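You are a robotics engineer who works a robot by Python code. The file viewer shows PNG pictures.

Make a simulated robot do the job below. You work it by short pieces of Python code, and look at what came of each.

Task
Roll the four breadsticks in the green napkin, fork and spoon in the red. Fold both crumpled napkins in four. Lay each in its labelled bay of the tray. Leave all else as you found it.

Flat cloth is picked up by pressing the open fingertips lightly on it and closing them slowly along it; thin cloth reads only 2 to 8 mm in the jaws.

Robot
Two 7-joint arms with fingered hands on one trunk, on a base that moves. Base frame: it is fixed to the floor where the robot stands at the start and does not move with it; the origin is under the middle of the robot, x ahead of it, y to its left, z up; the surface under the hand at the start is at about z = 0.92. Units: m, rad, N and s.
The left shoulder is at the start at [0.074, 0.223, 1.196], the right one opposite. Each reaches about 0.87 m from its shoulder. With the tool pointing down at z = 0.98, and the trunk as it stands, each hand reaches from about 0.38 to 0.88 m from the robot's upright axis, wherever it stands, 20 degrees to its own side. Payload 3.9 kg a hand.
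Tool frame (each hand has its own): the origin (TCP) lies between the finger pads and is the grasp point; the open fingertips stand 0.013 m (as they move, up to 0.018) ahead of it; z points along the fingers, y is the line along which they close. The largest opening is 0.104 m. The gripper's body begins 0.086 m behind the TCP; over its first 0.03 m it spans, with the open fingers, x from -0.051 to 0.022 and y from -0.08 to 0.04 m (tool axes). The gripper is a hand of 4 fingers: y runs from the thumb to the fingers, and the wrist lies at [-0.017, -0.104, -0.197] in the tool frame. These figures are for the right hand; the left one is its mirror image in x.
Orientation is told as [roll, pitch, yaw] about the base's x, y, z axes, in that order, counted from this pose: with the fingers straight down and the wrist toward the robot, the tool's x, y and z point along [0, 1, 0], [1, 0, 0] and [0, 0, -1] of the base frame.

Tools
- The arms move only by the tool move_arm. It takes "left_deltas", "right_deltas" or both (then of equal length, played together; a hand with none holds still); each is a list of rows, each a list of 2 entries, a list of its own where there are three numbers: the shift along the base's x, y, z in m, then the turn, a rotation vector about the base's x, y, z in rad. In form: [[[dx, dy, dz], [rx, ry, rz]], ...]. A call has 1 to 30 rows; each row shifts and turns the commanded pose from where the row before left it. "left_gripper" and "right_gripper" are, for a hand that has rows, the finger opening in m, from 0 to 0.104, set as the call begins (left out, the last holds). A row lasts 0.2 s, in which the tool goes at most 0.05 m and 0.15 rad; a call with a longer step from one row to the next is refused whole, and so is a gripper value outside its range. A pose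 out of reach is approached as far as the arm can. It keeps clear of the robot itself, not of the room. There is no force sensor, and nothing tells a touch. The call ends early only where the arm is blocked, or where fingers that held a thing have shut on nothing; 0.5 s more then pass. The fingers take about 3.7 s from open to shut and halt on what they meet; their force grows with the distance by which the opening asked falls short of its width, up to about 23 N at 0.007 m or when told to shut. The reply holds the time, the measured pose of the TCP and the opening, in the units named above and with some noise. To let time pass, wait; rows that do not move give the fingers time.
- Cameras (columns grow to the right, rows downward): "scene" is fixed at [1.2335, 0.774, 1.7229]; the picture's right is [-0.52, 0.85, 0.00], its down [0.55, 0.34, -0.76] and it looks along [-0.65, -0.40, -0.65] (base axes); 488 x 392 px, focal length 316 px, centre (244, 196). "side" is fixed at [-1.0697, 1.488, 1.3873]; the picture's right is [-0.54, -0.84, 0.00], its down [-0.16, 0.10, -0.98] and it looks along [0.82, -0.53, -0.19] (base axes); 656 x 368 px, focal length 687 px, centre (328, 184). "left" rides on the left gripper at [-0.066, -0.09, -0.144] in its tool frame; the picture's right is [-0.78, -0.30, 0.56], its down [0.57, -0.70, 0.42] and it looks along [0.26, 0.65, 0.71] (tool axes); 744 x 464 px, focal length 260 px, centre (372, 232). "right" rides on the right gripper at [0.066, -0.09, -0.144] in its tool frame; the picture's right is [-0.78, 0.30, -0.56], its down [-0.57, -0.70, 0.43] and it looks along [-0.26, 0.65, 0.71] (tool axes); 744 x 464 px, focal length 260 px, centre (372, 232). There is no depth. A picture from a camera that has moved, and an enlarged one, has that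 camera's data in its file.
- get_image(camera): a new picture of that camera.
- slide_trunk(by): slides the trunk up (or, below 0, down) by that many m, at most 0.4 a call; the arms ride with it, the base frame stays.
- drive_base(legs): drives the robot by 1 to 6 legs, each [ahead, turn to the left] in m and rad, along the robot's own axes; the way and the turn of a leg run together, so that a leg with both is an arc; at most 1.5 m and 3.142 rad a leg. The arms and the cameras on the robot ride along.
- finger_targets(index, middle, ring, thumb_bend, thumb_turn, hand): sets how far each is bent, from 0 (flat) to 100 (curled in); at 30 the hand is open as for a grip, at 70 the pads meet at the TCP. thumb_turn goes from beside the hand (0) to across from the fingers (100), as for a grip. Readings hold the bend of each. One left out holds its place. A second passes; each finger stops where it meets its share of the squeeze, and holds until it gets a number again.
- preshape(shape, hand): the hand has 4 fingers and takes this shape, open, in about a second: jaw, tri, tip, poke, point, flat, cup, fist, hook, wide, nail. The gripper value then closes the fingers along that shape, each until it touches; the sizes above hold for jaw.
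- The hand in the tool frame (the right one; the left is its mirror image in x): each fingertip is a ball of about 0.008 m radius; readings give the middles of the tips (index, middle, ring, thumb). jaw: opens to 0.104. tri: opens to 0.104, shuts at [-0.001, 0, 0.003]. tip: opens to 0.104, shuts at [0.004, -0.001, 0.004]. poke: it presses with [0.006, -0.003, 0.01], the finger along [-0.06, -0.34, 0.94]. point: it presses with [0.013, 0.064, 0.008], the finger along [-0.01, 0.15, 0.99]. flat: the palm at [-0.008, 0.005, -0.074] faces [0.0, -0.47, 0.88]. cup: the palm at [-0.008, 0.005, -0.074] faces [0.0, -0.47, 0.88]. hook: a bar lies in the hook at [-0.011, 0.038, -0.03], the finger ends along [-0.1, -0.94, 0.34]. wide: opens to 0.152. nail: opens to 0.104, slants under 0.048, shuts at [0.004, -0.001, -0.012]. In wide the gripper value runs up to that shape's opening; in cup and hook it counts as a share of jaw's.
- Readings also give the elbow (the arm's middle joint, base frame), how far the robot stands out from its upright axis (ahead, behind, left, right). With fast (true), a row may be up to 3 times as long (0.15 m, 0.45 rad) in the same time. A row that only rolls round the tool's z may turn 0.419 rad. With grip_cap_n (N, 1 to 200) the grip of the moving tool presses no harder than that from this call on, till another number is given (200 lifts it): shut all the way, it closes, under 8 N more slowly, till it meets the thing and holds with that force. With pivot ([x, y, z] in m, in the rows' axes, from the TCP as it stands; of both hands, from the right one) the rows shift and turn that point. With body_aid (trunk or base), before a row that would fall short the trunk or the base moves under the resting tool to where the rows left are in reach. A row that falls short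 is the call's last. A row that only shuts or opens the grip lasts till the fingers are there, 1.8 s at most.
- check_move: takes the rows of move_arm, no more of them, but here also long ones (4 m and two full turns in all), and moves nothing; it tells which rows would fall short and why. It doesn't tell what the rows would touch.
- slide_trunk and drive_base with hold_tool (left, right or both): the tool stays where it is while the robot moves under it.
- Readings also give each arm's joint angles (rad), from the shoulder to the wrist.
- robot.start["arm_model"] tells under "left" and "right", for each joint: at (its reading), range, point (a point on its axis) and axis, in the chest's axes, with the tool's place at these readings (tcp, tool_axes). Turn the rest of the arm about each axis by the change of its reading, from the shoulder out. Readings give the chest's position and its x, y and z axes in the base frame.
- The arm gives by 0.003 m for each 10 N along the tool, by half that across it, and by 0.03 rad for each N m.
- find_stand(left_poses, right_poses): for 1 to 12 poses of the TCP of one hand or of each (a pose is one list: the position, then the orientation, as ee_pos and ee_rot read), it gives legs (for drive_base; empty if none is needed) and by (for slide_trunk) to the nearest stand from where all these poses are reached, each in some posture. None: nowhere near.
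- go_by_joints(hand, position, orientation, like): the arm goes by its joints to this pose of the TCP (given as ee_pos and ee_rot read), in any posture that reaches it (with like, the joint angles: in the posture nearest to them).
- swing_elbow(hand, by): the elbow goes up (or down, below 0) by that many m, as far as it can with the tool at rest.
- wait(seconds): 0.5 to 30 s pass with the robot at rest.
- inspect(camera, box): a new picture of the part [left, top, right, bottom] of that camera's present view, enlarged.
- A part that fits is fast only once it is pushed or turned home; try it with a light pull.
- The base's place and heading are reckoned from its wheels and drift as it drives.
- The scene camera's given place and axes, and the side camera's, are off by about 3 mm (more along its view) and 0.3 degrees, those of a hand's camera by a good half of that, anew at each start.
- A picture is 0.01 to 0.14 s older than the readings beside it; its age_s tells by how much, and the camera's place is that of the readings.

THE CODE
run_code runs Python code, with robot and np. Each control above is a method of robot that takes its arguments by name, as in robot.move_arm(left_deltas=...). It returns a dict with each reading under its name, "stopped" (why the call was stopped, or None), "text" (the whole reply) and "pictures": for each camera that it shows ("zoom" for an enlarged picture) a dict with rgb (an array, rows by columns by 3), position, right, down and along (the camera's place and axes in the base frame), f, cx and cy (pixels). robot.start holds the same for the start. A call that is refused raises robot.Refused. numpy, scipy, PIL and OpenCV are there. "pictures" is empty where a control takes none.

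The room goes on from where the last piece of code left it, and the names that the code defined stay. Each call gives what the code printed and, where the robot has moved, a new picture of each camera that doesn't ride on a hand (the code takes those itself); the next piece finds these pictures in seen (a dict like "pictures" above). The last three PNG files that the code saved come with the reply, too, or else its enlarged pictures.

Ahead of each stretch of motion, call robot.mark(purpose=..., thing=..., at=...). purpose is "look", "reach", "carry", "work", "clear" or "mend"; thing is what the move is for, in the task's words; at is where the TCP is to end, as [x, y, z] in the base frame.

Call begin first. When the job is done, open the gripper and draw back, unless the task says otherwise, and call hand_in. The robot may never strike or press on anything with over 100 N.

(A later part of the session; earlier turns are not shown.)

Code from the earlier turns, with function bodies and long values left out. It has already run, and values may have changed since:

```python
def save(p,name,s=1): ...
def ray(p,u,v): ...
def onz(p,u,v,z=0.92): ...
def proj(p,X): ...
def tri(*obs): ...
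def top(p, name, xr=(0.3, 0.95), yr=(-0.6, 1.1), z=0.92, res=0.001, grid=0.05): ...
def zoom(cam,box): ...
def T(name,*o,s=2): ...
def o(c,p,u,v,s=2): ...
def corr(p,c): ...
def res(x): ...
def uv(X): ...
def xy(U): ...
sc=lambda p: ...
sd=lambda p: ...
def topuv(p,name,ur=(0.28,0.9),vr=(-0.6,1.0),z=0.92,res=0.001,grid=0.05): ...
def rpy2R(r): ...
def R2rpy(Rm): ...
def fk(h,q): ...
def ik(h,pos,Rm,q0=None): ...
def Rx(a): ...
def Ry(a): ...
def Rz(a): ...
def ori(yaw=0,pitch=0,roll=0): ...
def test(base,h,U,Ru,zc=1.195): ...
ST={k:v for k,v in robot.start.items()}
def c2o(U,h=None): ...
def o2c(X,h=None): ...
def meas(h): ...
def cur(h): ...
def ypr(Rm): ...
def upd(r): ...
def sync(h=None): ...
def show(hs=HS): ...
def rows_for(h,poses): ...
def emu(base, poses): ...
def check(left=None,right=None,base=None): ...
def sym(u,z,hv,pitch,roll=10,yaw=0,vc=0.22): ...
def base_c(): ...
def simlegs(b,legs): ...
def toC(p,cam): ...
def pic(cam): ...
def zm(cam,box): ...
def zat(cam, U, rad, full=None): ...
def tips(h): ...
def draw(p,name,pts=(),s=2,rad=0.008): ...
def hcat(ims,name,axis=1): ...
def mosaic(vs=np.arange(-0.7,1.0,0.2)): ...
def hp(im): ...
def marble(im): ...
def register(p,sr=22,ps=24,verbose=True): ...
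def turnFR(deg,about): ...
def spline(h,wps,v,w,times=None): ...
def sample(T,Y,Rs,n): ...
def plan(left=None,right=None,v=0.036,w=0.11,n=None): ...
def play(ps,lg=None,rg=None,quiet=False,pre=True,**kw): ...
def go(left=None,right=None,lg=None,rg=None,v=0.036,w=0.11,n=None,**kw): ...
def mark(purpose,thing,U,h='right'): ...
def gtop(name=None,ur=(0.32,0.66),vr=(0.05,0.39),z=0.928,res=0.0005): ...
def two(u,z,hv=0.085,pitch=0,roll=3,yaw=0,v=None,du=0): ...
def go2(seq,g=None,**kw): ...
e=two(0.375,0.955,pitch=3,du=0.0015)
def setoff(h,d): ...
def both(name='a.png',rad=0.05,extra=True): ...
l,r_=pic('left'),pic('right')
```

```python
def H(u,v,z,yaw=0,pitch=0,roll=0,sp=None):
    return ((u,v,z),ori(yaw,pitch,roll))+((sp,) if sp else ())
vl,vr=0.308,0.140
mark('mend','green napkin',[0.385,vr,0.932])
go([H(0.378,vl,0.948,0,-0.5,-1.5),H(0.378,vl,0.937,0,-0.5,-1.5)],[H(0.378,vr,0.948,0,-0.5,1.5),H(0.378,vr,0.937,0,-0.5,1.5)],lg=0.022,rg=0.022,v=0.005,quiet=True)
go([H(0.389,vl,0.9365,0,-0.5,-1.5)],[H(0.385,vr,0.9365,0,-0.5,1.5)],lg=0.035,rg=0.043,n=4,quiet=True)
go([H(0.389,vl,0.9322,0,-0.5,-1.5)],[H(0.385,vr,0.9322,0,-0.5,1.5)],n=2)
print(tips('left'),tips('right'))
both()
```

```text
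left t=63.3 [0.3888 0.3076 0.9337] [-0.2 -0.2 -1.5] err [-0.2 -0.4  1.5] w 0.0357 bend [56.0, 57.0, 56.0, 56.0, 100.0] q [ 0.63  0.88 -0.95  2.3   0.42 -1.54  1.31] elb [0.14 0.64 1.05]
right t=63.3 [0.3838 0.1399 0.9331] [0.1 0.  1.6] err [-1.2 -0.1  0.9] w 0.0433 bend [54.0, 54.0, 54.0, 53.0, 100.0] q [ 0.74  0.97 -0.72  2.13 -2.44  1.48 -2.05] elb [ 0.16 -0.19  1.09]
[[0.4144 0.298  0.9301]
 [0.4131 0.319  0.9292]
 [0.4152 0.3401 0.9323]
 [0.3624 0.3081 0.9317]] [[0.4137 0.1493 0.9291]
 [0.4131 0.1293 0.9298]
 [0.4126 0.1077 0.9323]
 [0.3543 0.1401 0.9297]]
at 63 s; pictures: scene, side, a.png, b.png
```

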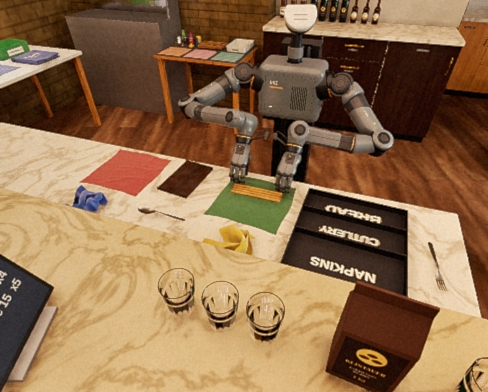

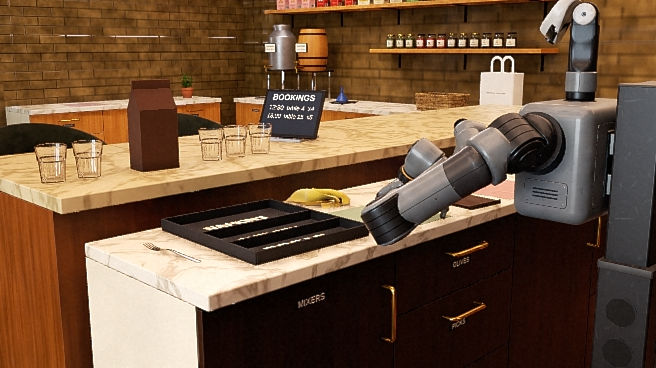

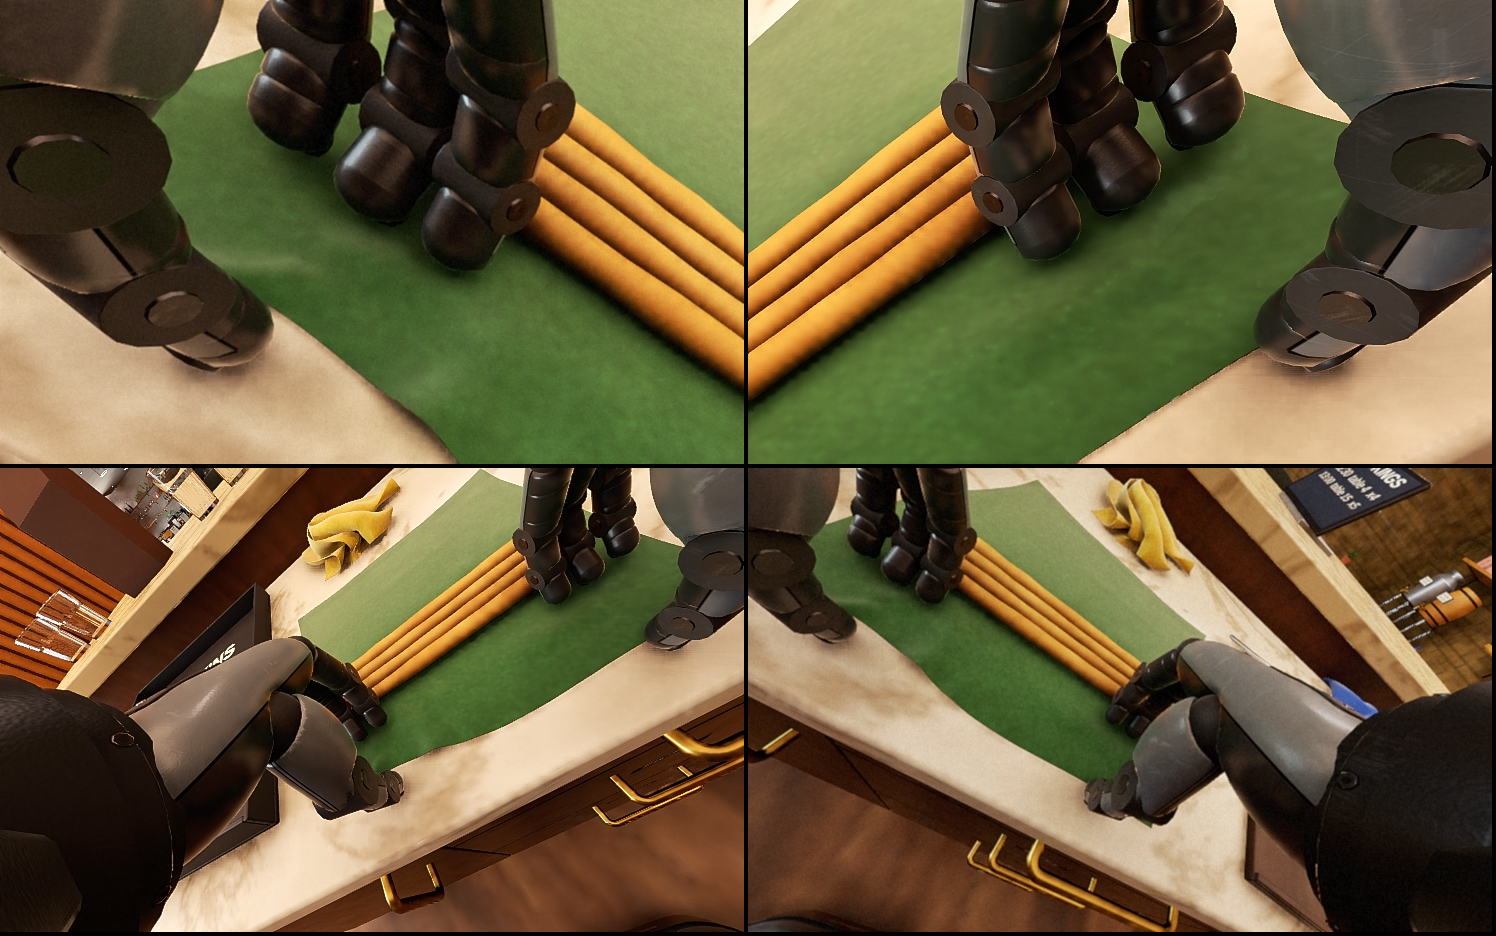

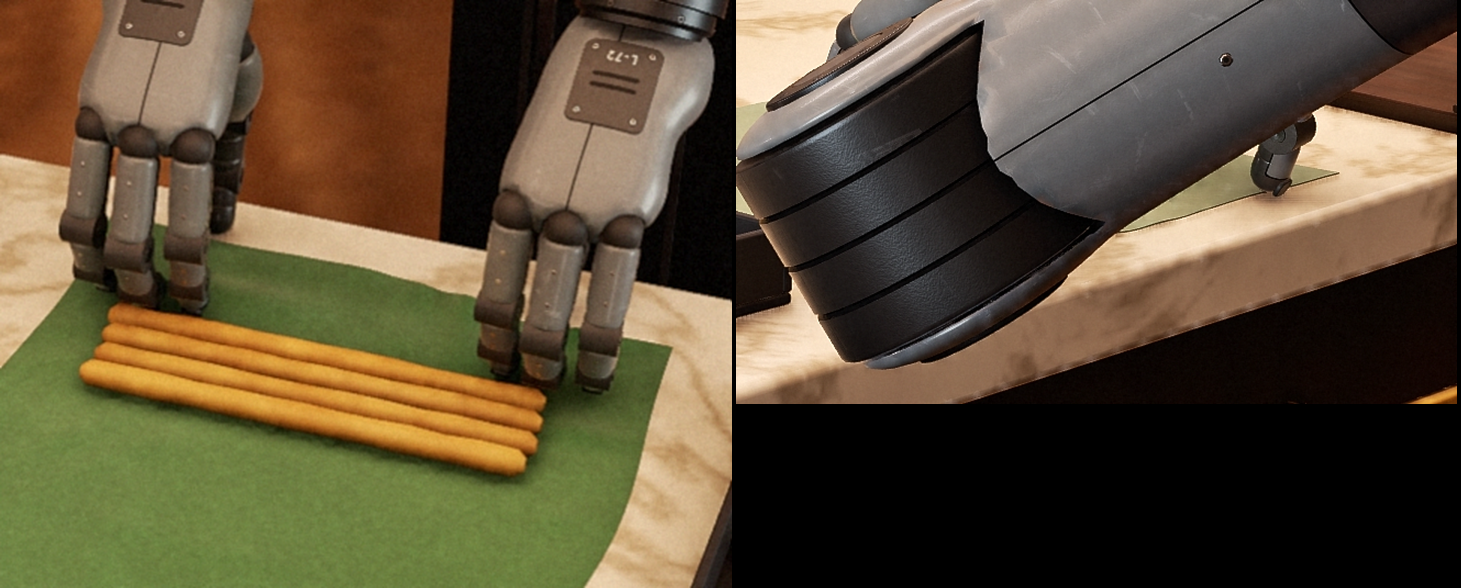

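```python
go([H(0.392,vl,0.9318,0,-0.5,-1.5)],[H(0.389,vr,0.9315,0,-0.5,1.5)],lg=0.014,rg=0.014,n=6)
print(tips('left'),tips('right'))
both()
```

```text
STOPPED: stopped in row 1 (right hand): the held thing left the tool; the commanded pose is now the measured one
t: 64.6
left_ee_pos: [0.3144, 0.3902, 0.9308]
left_ee_rot: [-0.026, 0.006, 0.218]
left_grip_width: 0.0123
left_shape: jaw
left_bend: [66.0, 66.0, 66.0, 66.0, 100.0]
left_fingertips: [[-0.008, 0.0118, 0.0034], [0.0114, 0.013, 0.0029], [0.0302, 0.0126, 0.0], [-0.0004, -0.0114, 0.0027]]
left_joint angles: [0.632, 0.883, -0.953, 2.3, 0.419, -1.543, 1.311]
left_elbow: [-0.0029, 0.6571, 1.0541]
right_ee_pos: [0.3468, 0.2258, 0.9354]
right_ee_rot: [0.025, 0.007, 0.22]
right_grip_width: 0.0143
right_shape: jaw
right_bend: [67.0, 65.0, 66.0, 65.0, 100.0]
right_fingertips: [[0.0079, 0.0131, 0.0026], [-0
left t=64.6 [0.3887 0.3077 0.9328] [-0.2 -0.3 -1.5] err [-3.3 -0.3  1. ] w 0.0123 bend [66.0, 66.0, 66.0, 66.0, 100.0] q [ 0.63  0.88 -0.95  2.3   0.42 -1.54  1.31] elb [0.14 0.64 1.05]
right t=64.6 [0.3843 0.1402 0.9324] [-0.  -0.4  1.4] err [-4.7  0.2  0.9] w 0.0143 bend [67.0, 65.0, 66.0, 65.0, 100.0] q [ 0.74  0.97 -0.72  2.13 -2.44  1.49 -2.05] elb [ 0.16 -0.19  1.09]
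Traceback (most recent call last):
  File "code28", line 1, in <module>
    go([H(0.392,vl,0.9318,0,-0.5,-1.5)],[H(0.389,vr,0.9315,0,-0.5,1.5)],lg=0.014,rg=0.014,n=6)
    ~~^^^^^^^^^^^^^^^^^^^^^^^^^^^^^^^^^^^^^^^^^^^^^^^^^^^^^^^^^^^^^^^^^^^^^^^^^^^^^^^^^^^^^^^^
  File "code13", line 48, in go
    return play(plan(left,right,v,w,n),lg,rg,**kw)
  File "code13", line 42, in play
    print(r['text'][:600]); show(list(ps)); sync(); raise RuntimeError('stopped')
                                                    ^^^^^^^^^^^^^^^^^^^^^^^^^^^^^
RuntimeError: stopped
at 65 s; pictures: scene, side
```

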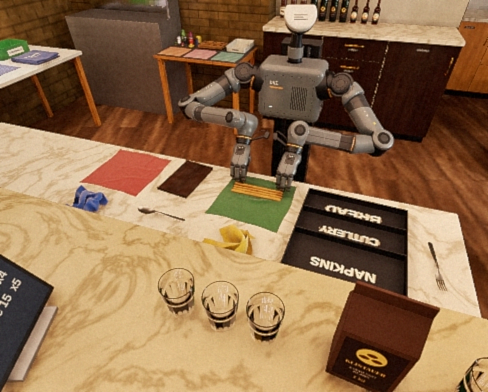

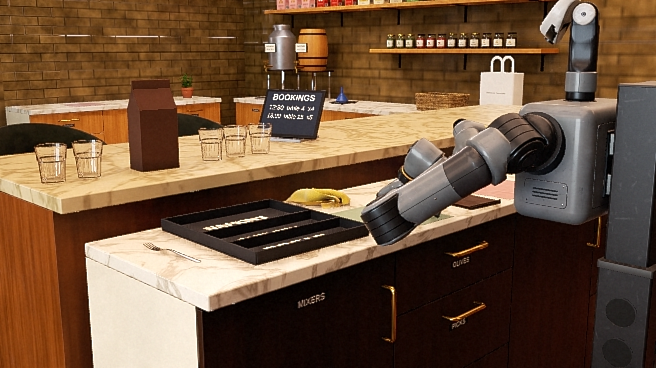

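```python
both(); print(tips('left'),tips('right'))
```

```text
[[0.4004 0.2996 0.9295]
 [0.4017 0.319  0.9295]
 [0.4014 0.3378 0.9319]
 [0.3773 0.3072 0.9302]] [[0.3974 0.1481 0.9299]
 [0.4    0.1294 0.9292]
 [0.3979 0.1091 0.9318]
 [0.3736 0.1403 0.9316]]
at 65 s; pictures: a.png, b.png
```

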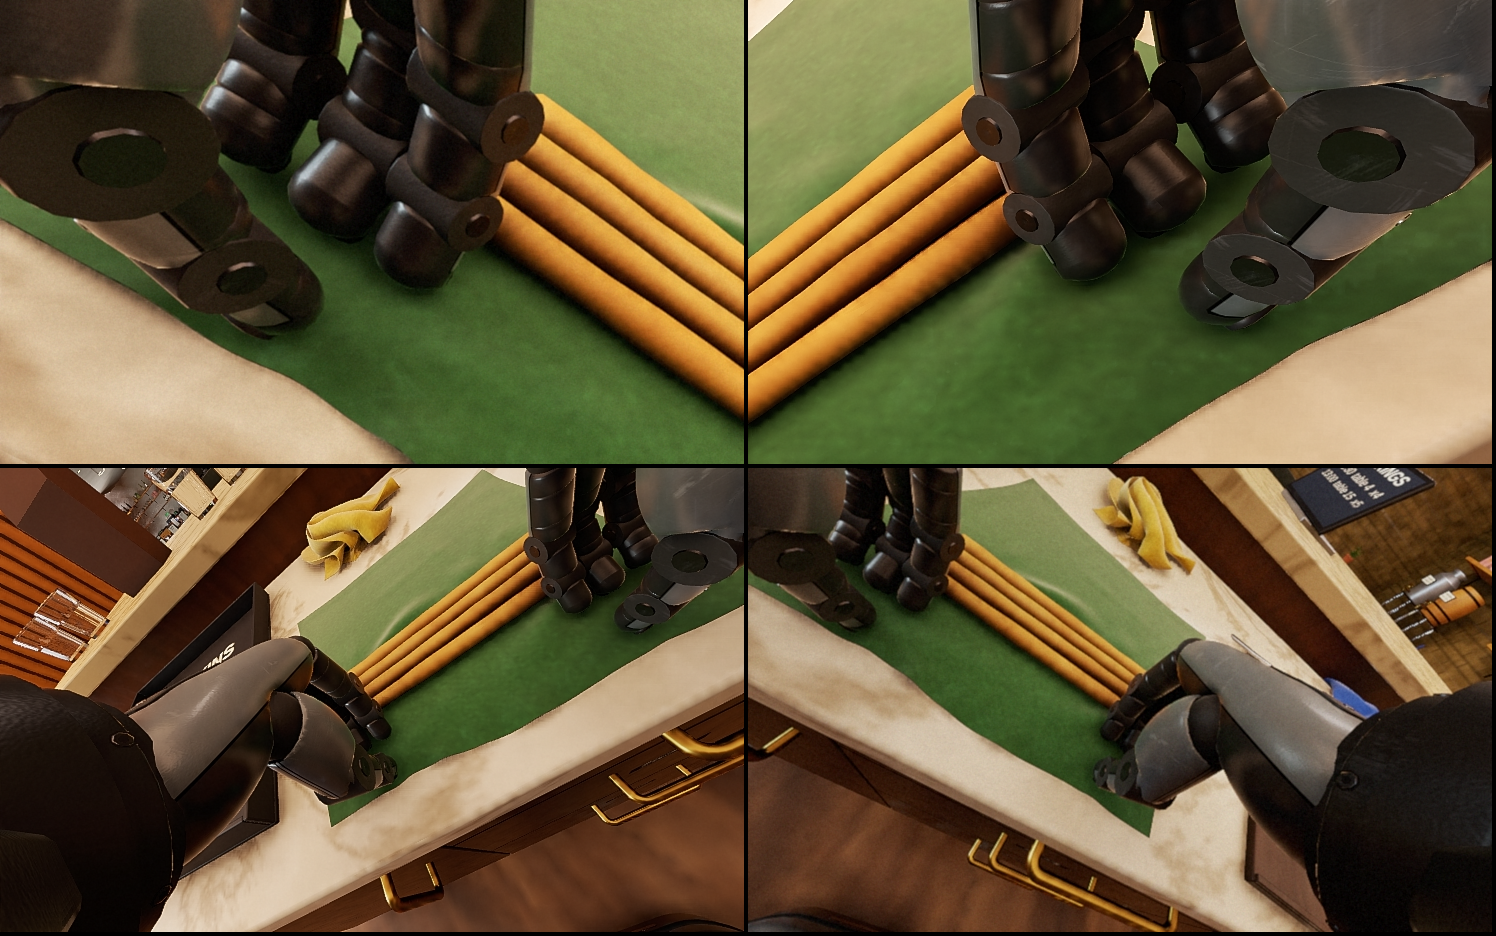

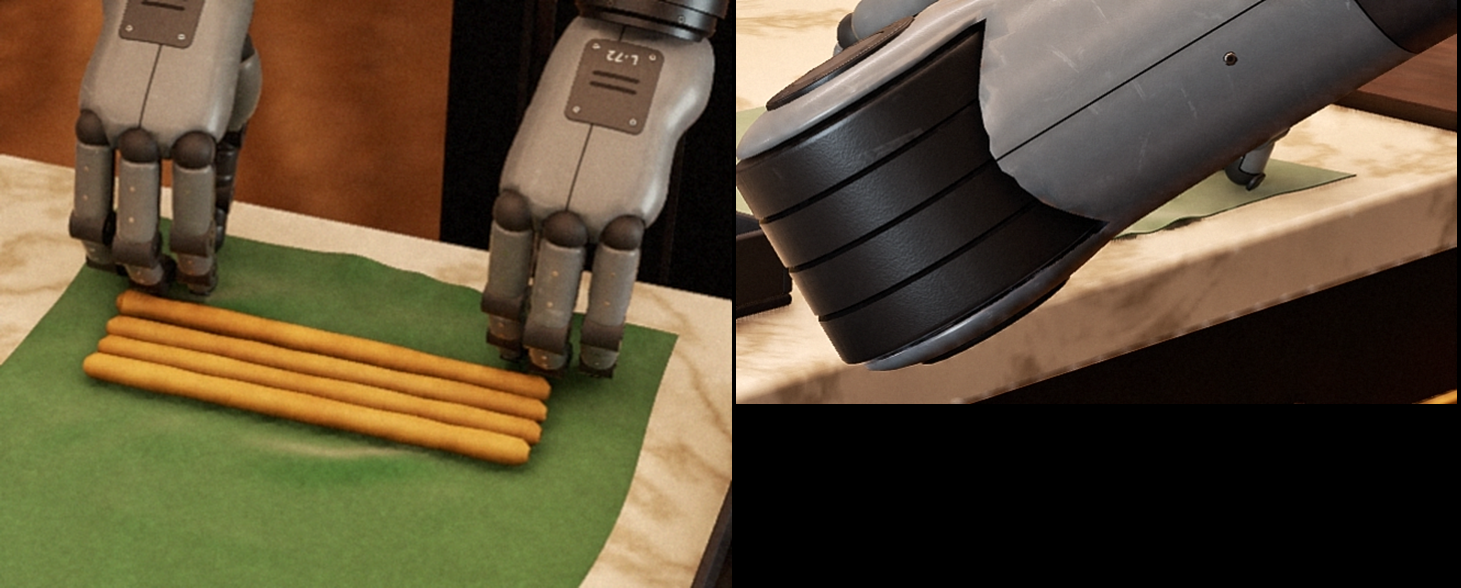

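```python
l,r_=pic('left'),pic('right')
def tops(name='b.png',ur=(0.31,0.66),vr=(0.05,0.40),z=0.921,res=0.0007):
    l,r_=pic('left'),pic('right'); c=((ur[0]+ur[1])/2,(vr[0]+vr[1])/2,0.92)
    hcat([top(q,None,ur,vr,z,res) for q in (l,r_,zat('scene',c,0.48*max(ur[1]-ur[0],vr[1]-vr[0])))],name)
tops()
hcat([top(q,None,(0.31,0.50),(0.05,0.40),z,0.0005,0.02) for q,z in ((r_,0.921),(zat('scene',(0.42,0.22,0.92),0.14),0.928))],'a.png')
```

```text
at 65 s; pictures: b.png, a.png
```

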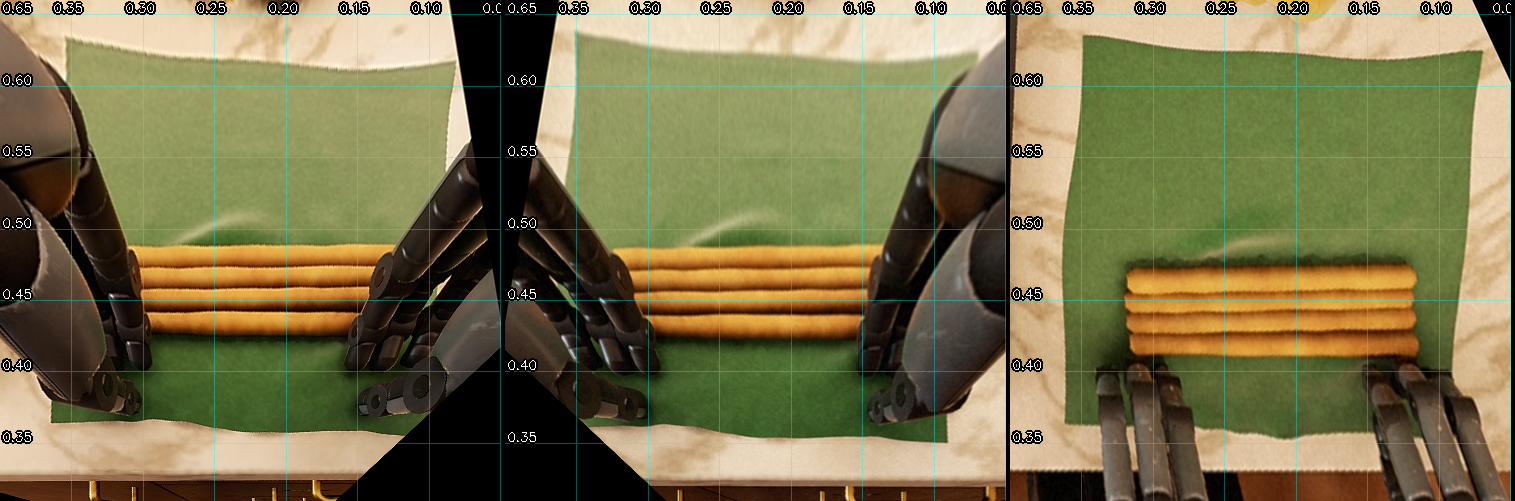

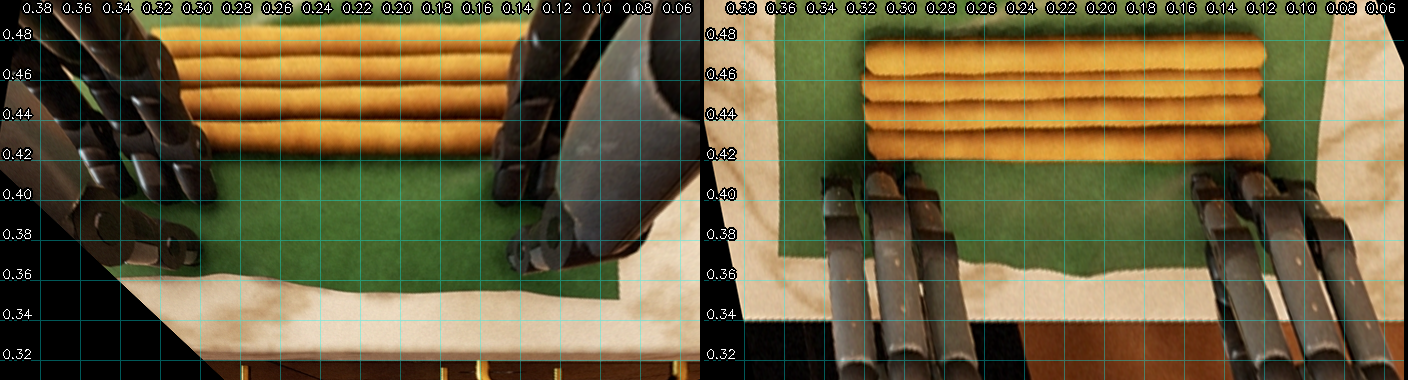

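```python
mark('mend','green napkin',[0.406,vr,0.932])
go([H(0.390,vl,0.939,0,1,-1.5),H(0.392,vl,0.937,0,2.2,-1.5)],[H(0.386,vr,0.939,0,1,1.5),H(0.388,vr,0.937,0,2.2,1.5)],lg=0.030,rg=0.038,n=4,quiet=True)
go([H(0.392,vl,0.9308,0,2.2,-1.5)],[H(0.388,vr,0.9303,0,2.2,1.5)],n=2)
print(tips('left'),tips('right'))
go([H(0.400,vl,0.9306,0,2.2,-1.5)],[H(0.399,vr,0.9301,0,2.2,1.5)],lg=0.014,rg=0.016,n=4)
print(tips('left'),tips('right'))
both()
```

```text
left t=67.1 [0.3916 0.3078 0.934 ] [-0.2  2.3 -1.5] err [-0.4 -0.2  3.2] w 0.031 bend [59.0, 58.0, 58.0, 58.0, 100.0] q [ 0.62  0.89 -0.97  2.3   0.36 -1.52  1.32] elb [0.14 0.65 1.05]
right t=67.1 [0.388  0.1399 0.9333] [-0.   2.2  1.3] err [-0.  -0.1  3. ] w 0.0391 bend [56.0, 56.0, 55.0, 55.0, 100.0] q [ 0.74  0.97 -0.74  2.14 -2.48  1.47 -2.03] elb [ 0.16 -0.19  1.1 ]
[[0.4146 0.2985 0.9313]
 [0.4151 0.3186 0.9311]
 [0.4149 0.3391 0.9335]
 [0.3686 0.3085 0.9298]] [[0.4145 0.1492 0.93  ]
 [0.4148 0.1289 0.9295]
 [0.4147 0.1081 0.9338]
 [0.3609 0.1402 0.9287]]
left t=68.3 [0.3995 0.3075 0.9329] [-0.3  2.1 -1.5] err [-0.5 -0.5  2.3] w 0.0152 bend [70.0, 67.0, 68.0, 63.0, 100.0] q [ 0.63  0.88 -0.96  2.28  0.37 -1.51  1.31] elb [0.14 0.64 1.05]
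right t=68.3 [0.3988 0.1399 0.9308] [-0.   2.2  1.2] err [-0.2 -0.1  0.7] w 0.0169 bend [70.0, 67.0, 66.0, 63.0, 100.0] q [ 0.75  0.96 -0.74  2.11 -2.48  1.45 -2.05] elb [ 0.16 -0.19  1.1 ]
[[0.4102 0.2991 0.9305]
 [0.4126 0.3185 0.9306]
 [0.4094 0.337  0.9314]
 [0.3864 0.3076 0.9311]] [[0.4104 0.1479 0.9289]
 [0.4126 0.1292 0.9286]
 [0.4118 0.1084 0.9303]
 [0.3956 0.1412 0.9333]]
at 69 s; pictures: scene, side, a.png, b.png
```

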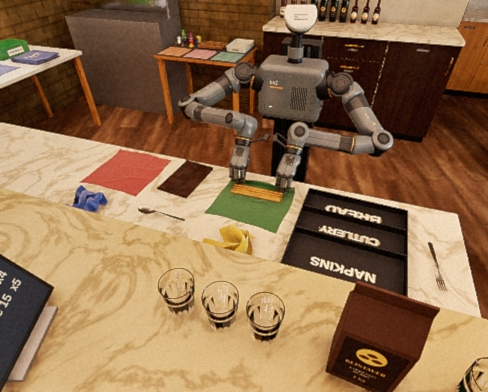

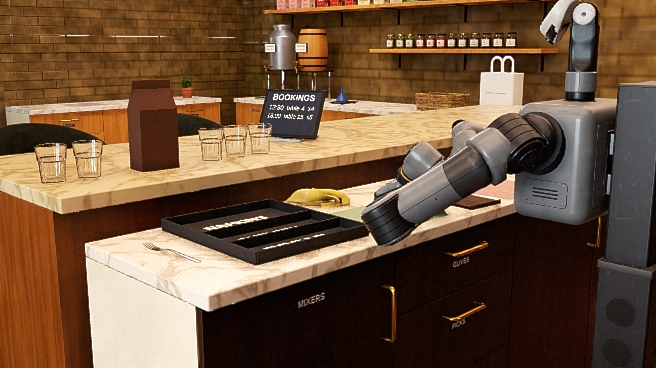

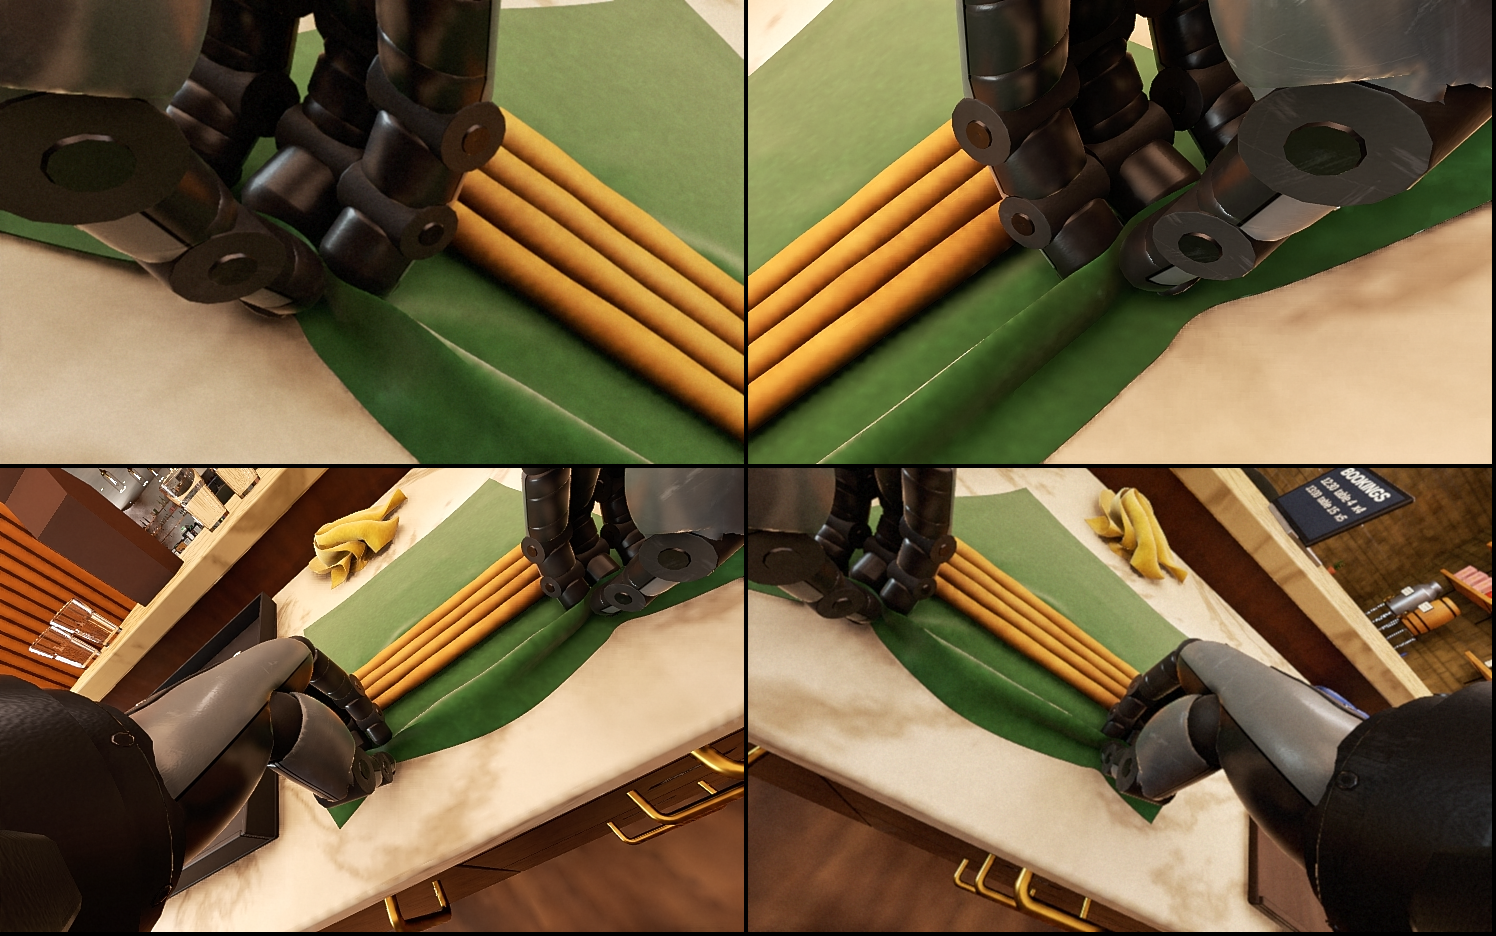

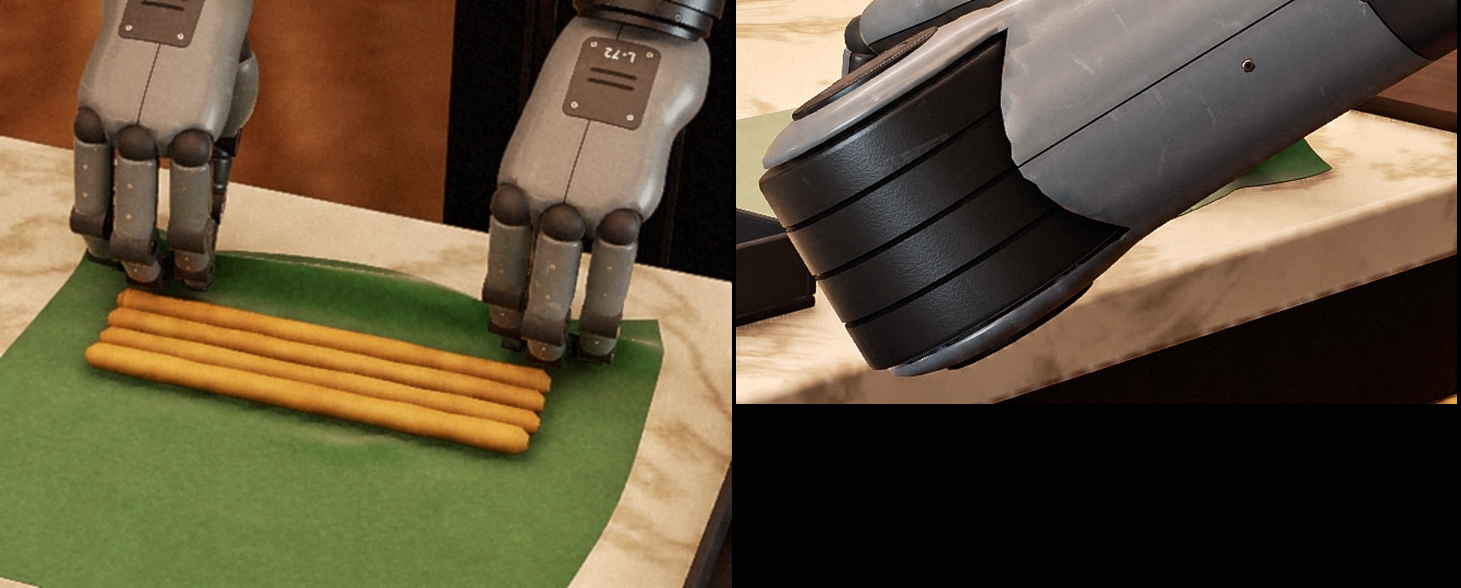

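```python
go([H(0.402,vl,0.9310,0,1.5,-1.5)],[H(0.400,vr,0.9305,0,1.5,1.5)],lg=0.0,rg=0.0,n=5,grip_cap_n=20)
print(tips('left'),tips('right'))
mark('work','green napkin',[0.408,vr,0.955])
go([H(0.408,vl,0.955,0,0,-1.5)],[H(0.408,vr,0.955,0,0,1.5)],v=0.007)
both()
```

```text
left t=70.3 [0.4015 0.3075 0.9328] [-0.2  1.5 -1.5] err [-0.5 -0.5  1.8] w 0.0021 bend [70.0, 71.0, 71.0, 68.0, 100.0] q [ 0.64  0.87 -0.96  2.27  0.39 -1.51  1.3 ] elb [0.14 0.64 1.05]
right t=70.3 [0.3991 0.1399 0.9315] [-0.   1.6  1.6] err [-0.9 -0.1  1. ] w 0.0051 bend [70.0, 71.0, 71.0, 69.0, 100.0] q [ 0.75  0.96 -0.74  2.1  -2.47  1.45 -2.05] elb [ 0.16 -0.19  1.1 ]
[[0.4075 0.3004 0.9291]
 [0.4055 0.3179 0.9308]
 [0.4022 0.3376 0.9313]
 [0.3942 0.3076 0.9314]] [[0.4071 0.147  0.929 ]
 [0.4074 0.1288 0.9287]
 [0.404  0.1102 0.9295]
 [0.3955 0.1403 0.9306]]
left t=71.6 [0.4085 0.3076 0.9551] [-0.2 -0.1 -1.6] err [ 0.5 -0.4  0.1] w 0.0002 bend [70.0, 71.0, 72.0, 69.0, 100.0] q [ 0.68  0.86 -0.9   2.26  0.48 -1.56  1.27] elb [0.15 0.64 1.06]
right t=71.6 [0.408  0.1404 0.9548] [ 0.1 -0.2  1.6] err [-0.   0.4 -0.2] w 0.0051 bend [70.0, 71.0, 71.0, 69.0, 100.0] q [ 0.8   0.96 -0.71  2.06 -2.39  1.49 -2.1 ] elb [ 0.17 -0.19  1.11]
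at 72 s; pictures: scene, side, a.png, b.png
```

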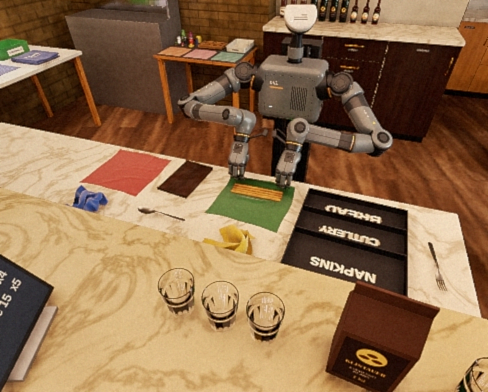

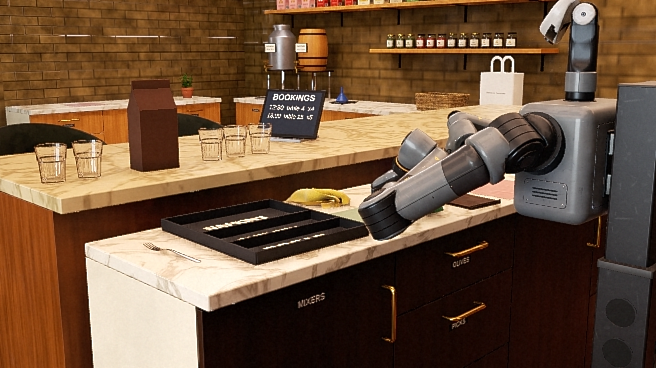

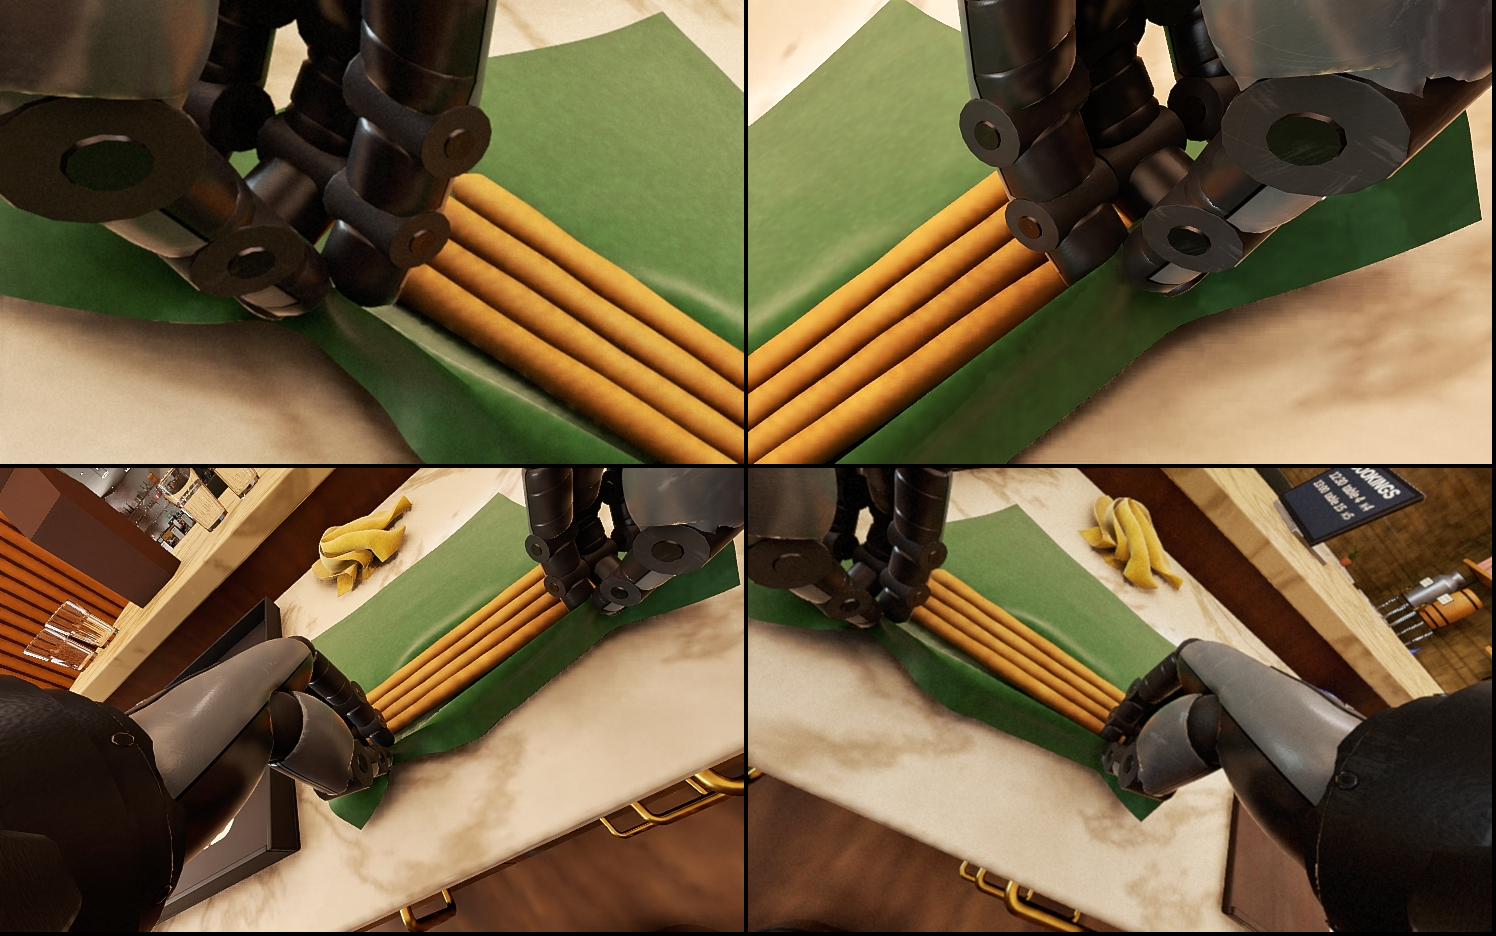

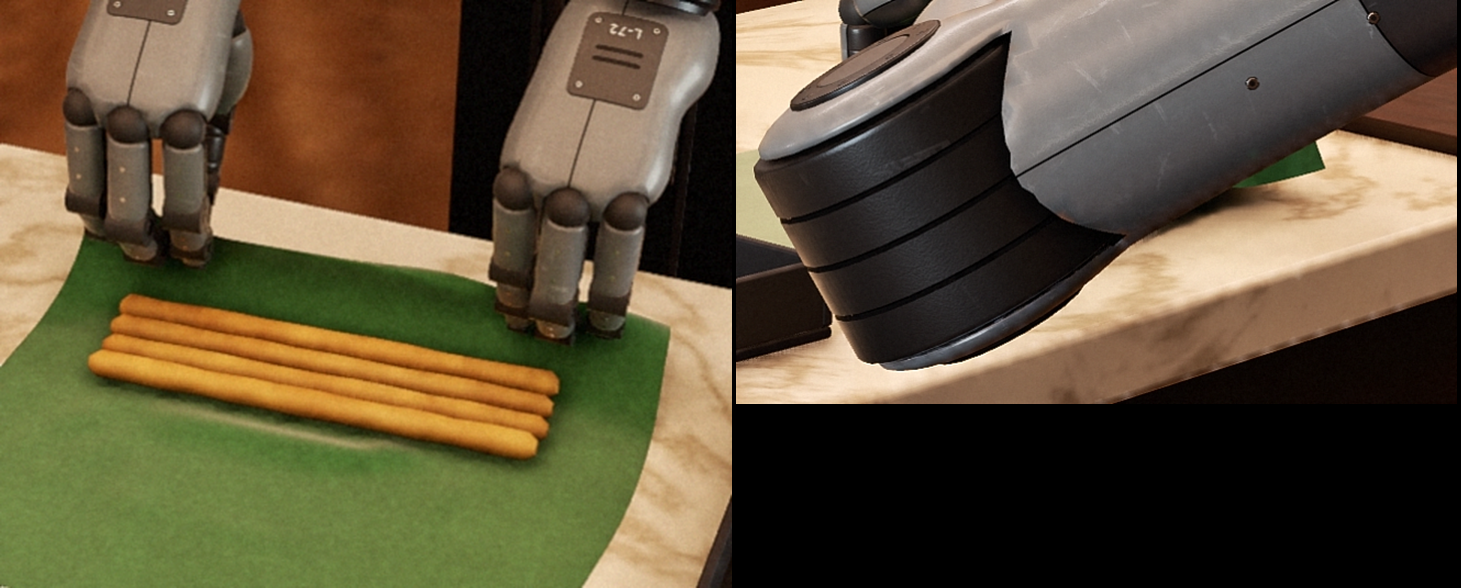

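```python
def HH(u,z,pitch=0,hv=0.084,roll=1.5,sp=None,du=0,vc=0.224): return H(u+du,vc+hv,z,0,pitch,-roll,sp),H(u-du,vc-hv,z,0,pitch,roll,sp)
mark('work','green napkin',[0.475,vr,0.96])
go2([HH(0.425,0.965,-3),HH(0.45,0.967,-8),HH(0.475,0.964,-15)],v=0.008)
both()
```

```text
left t=73.9 [0.4754 0.3074 0.9647] [ -0.  -15.1  -1.5] err [ 0.4 -0.6  0.7] w 0.0 bend [70.0, 71.0, 72.0, 70.0, 100.0] q [ 0.91  0.72 -0.83  1.86  0.86 -1.62  1.08] elb [0.21 0.59 1.09]
right t=73.9 [0.4748 0.1402 0.9637] [  0.4 -15.2   1.6] err [-0.2  0.2 -0.3] w 0.0049 bend [70.0, 71.0, 71.0, 69.0, 100.0] q [ 0.98  0.78 -0.7   1.57 -2.18  1.56 -2.37] elb [ 0.21 -0.14  1.12]
at 75 s; pictures: scene, side, a.png, b.png
```

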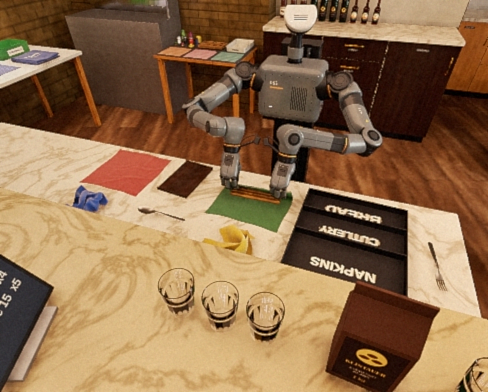

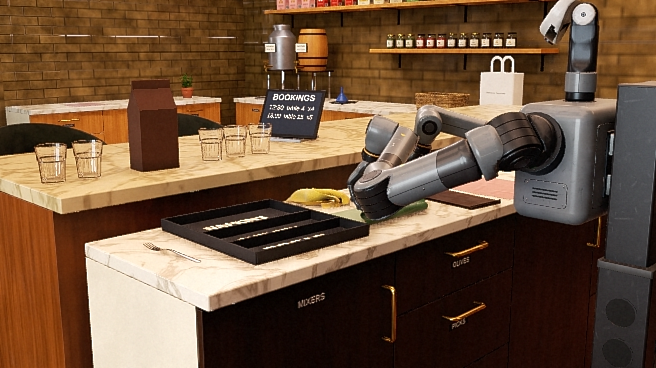

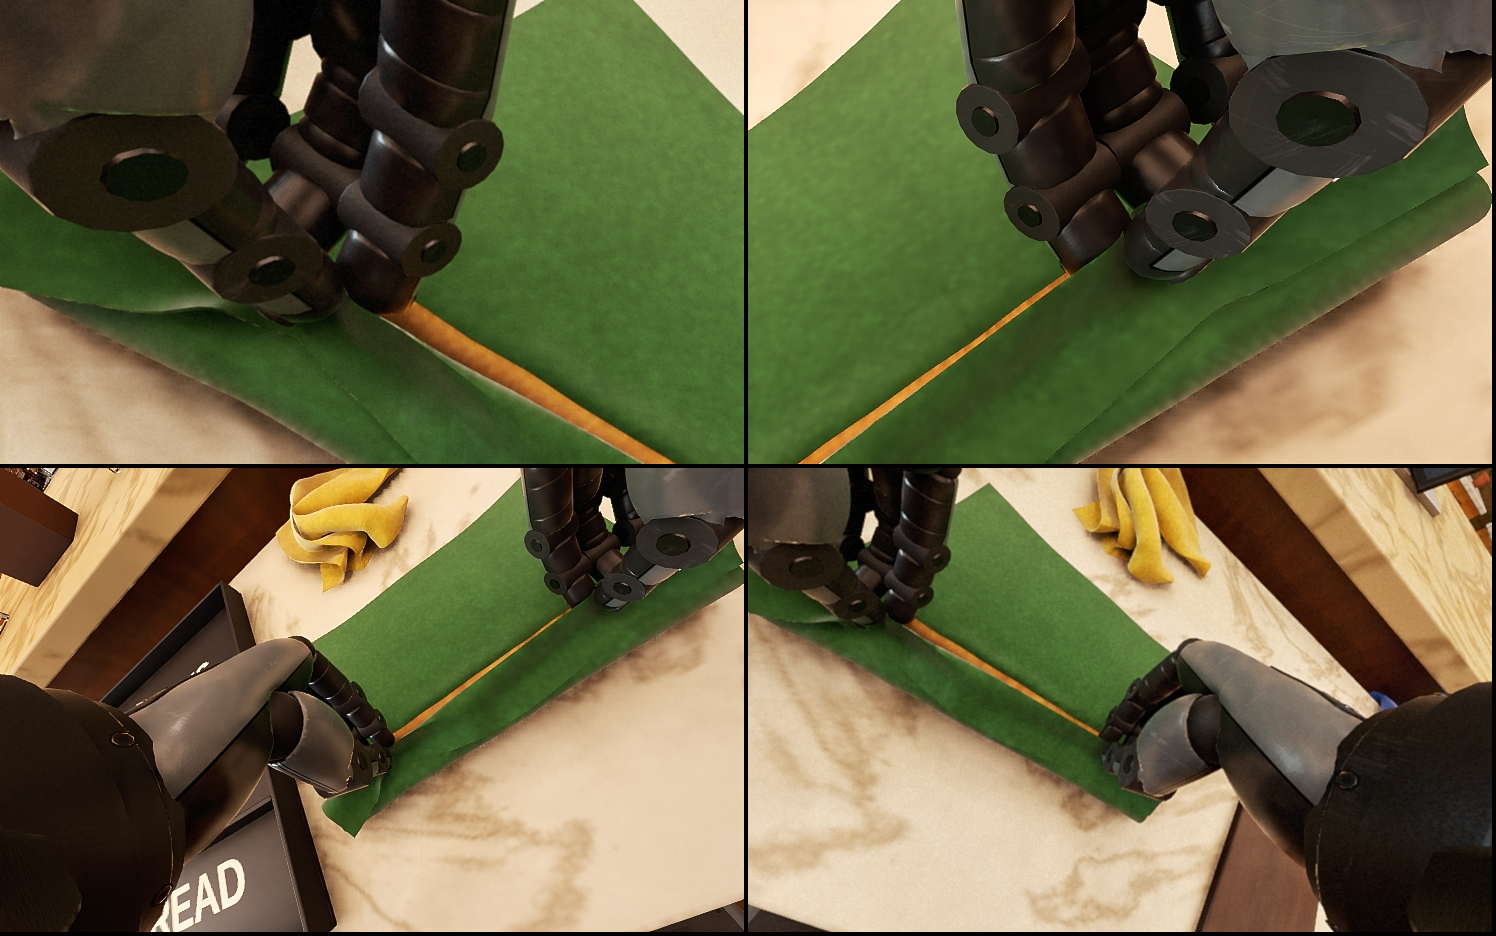

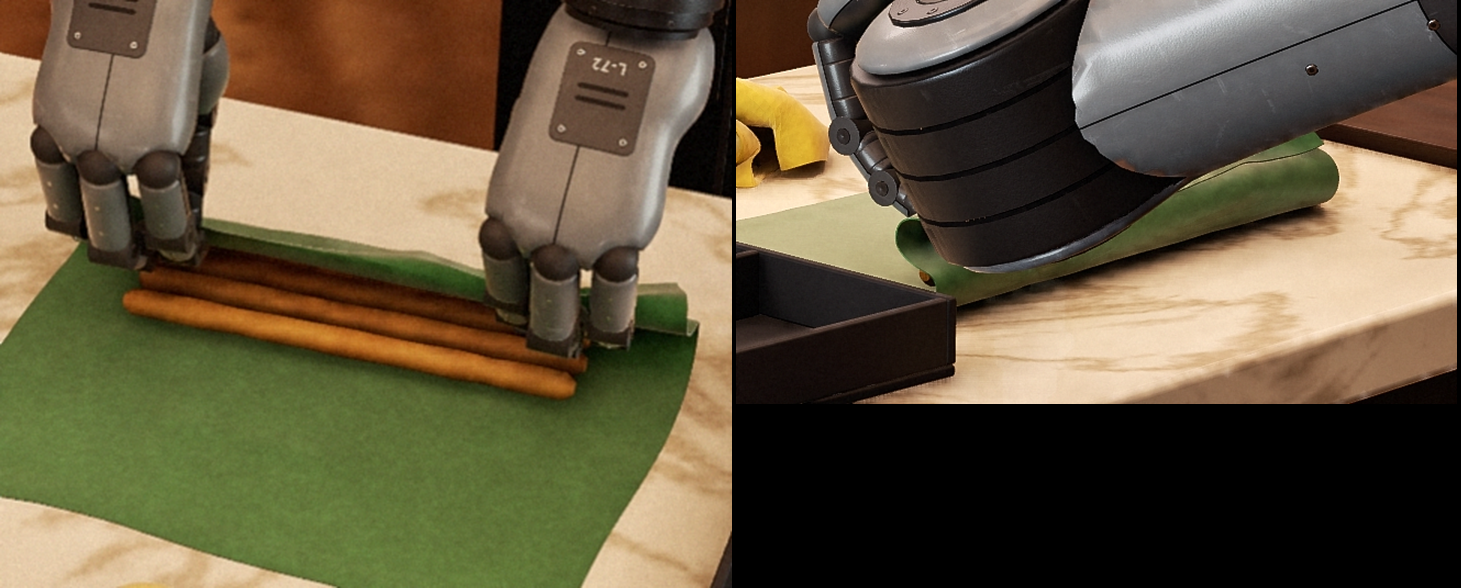

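```python
hcat([top(zat('scene',(0.50,0.22,0.92),0.15),None,(0.40,0.66),(0.05,0.40),z,0.0005,0.02) for z in (0.921,0.928)],'a.png')
hcat([draw(zat('scene',(0.47,0.33,0.94),0.03),None,[],1.5),draw(zat('side',(0.47,0.33,0.94),0.03),None,[],1.1)],'b.png')
```

```text
at 76 s; pictures: a.png, b.png
```

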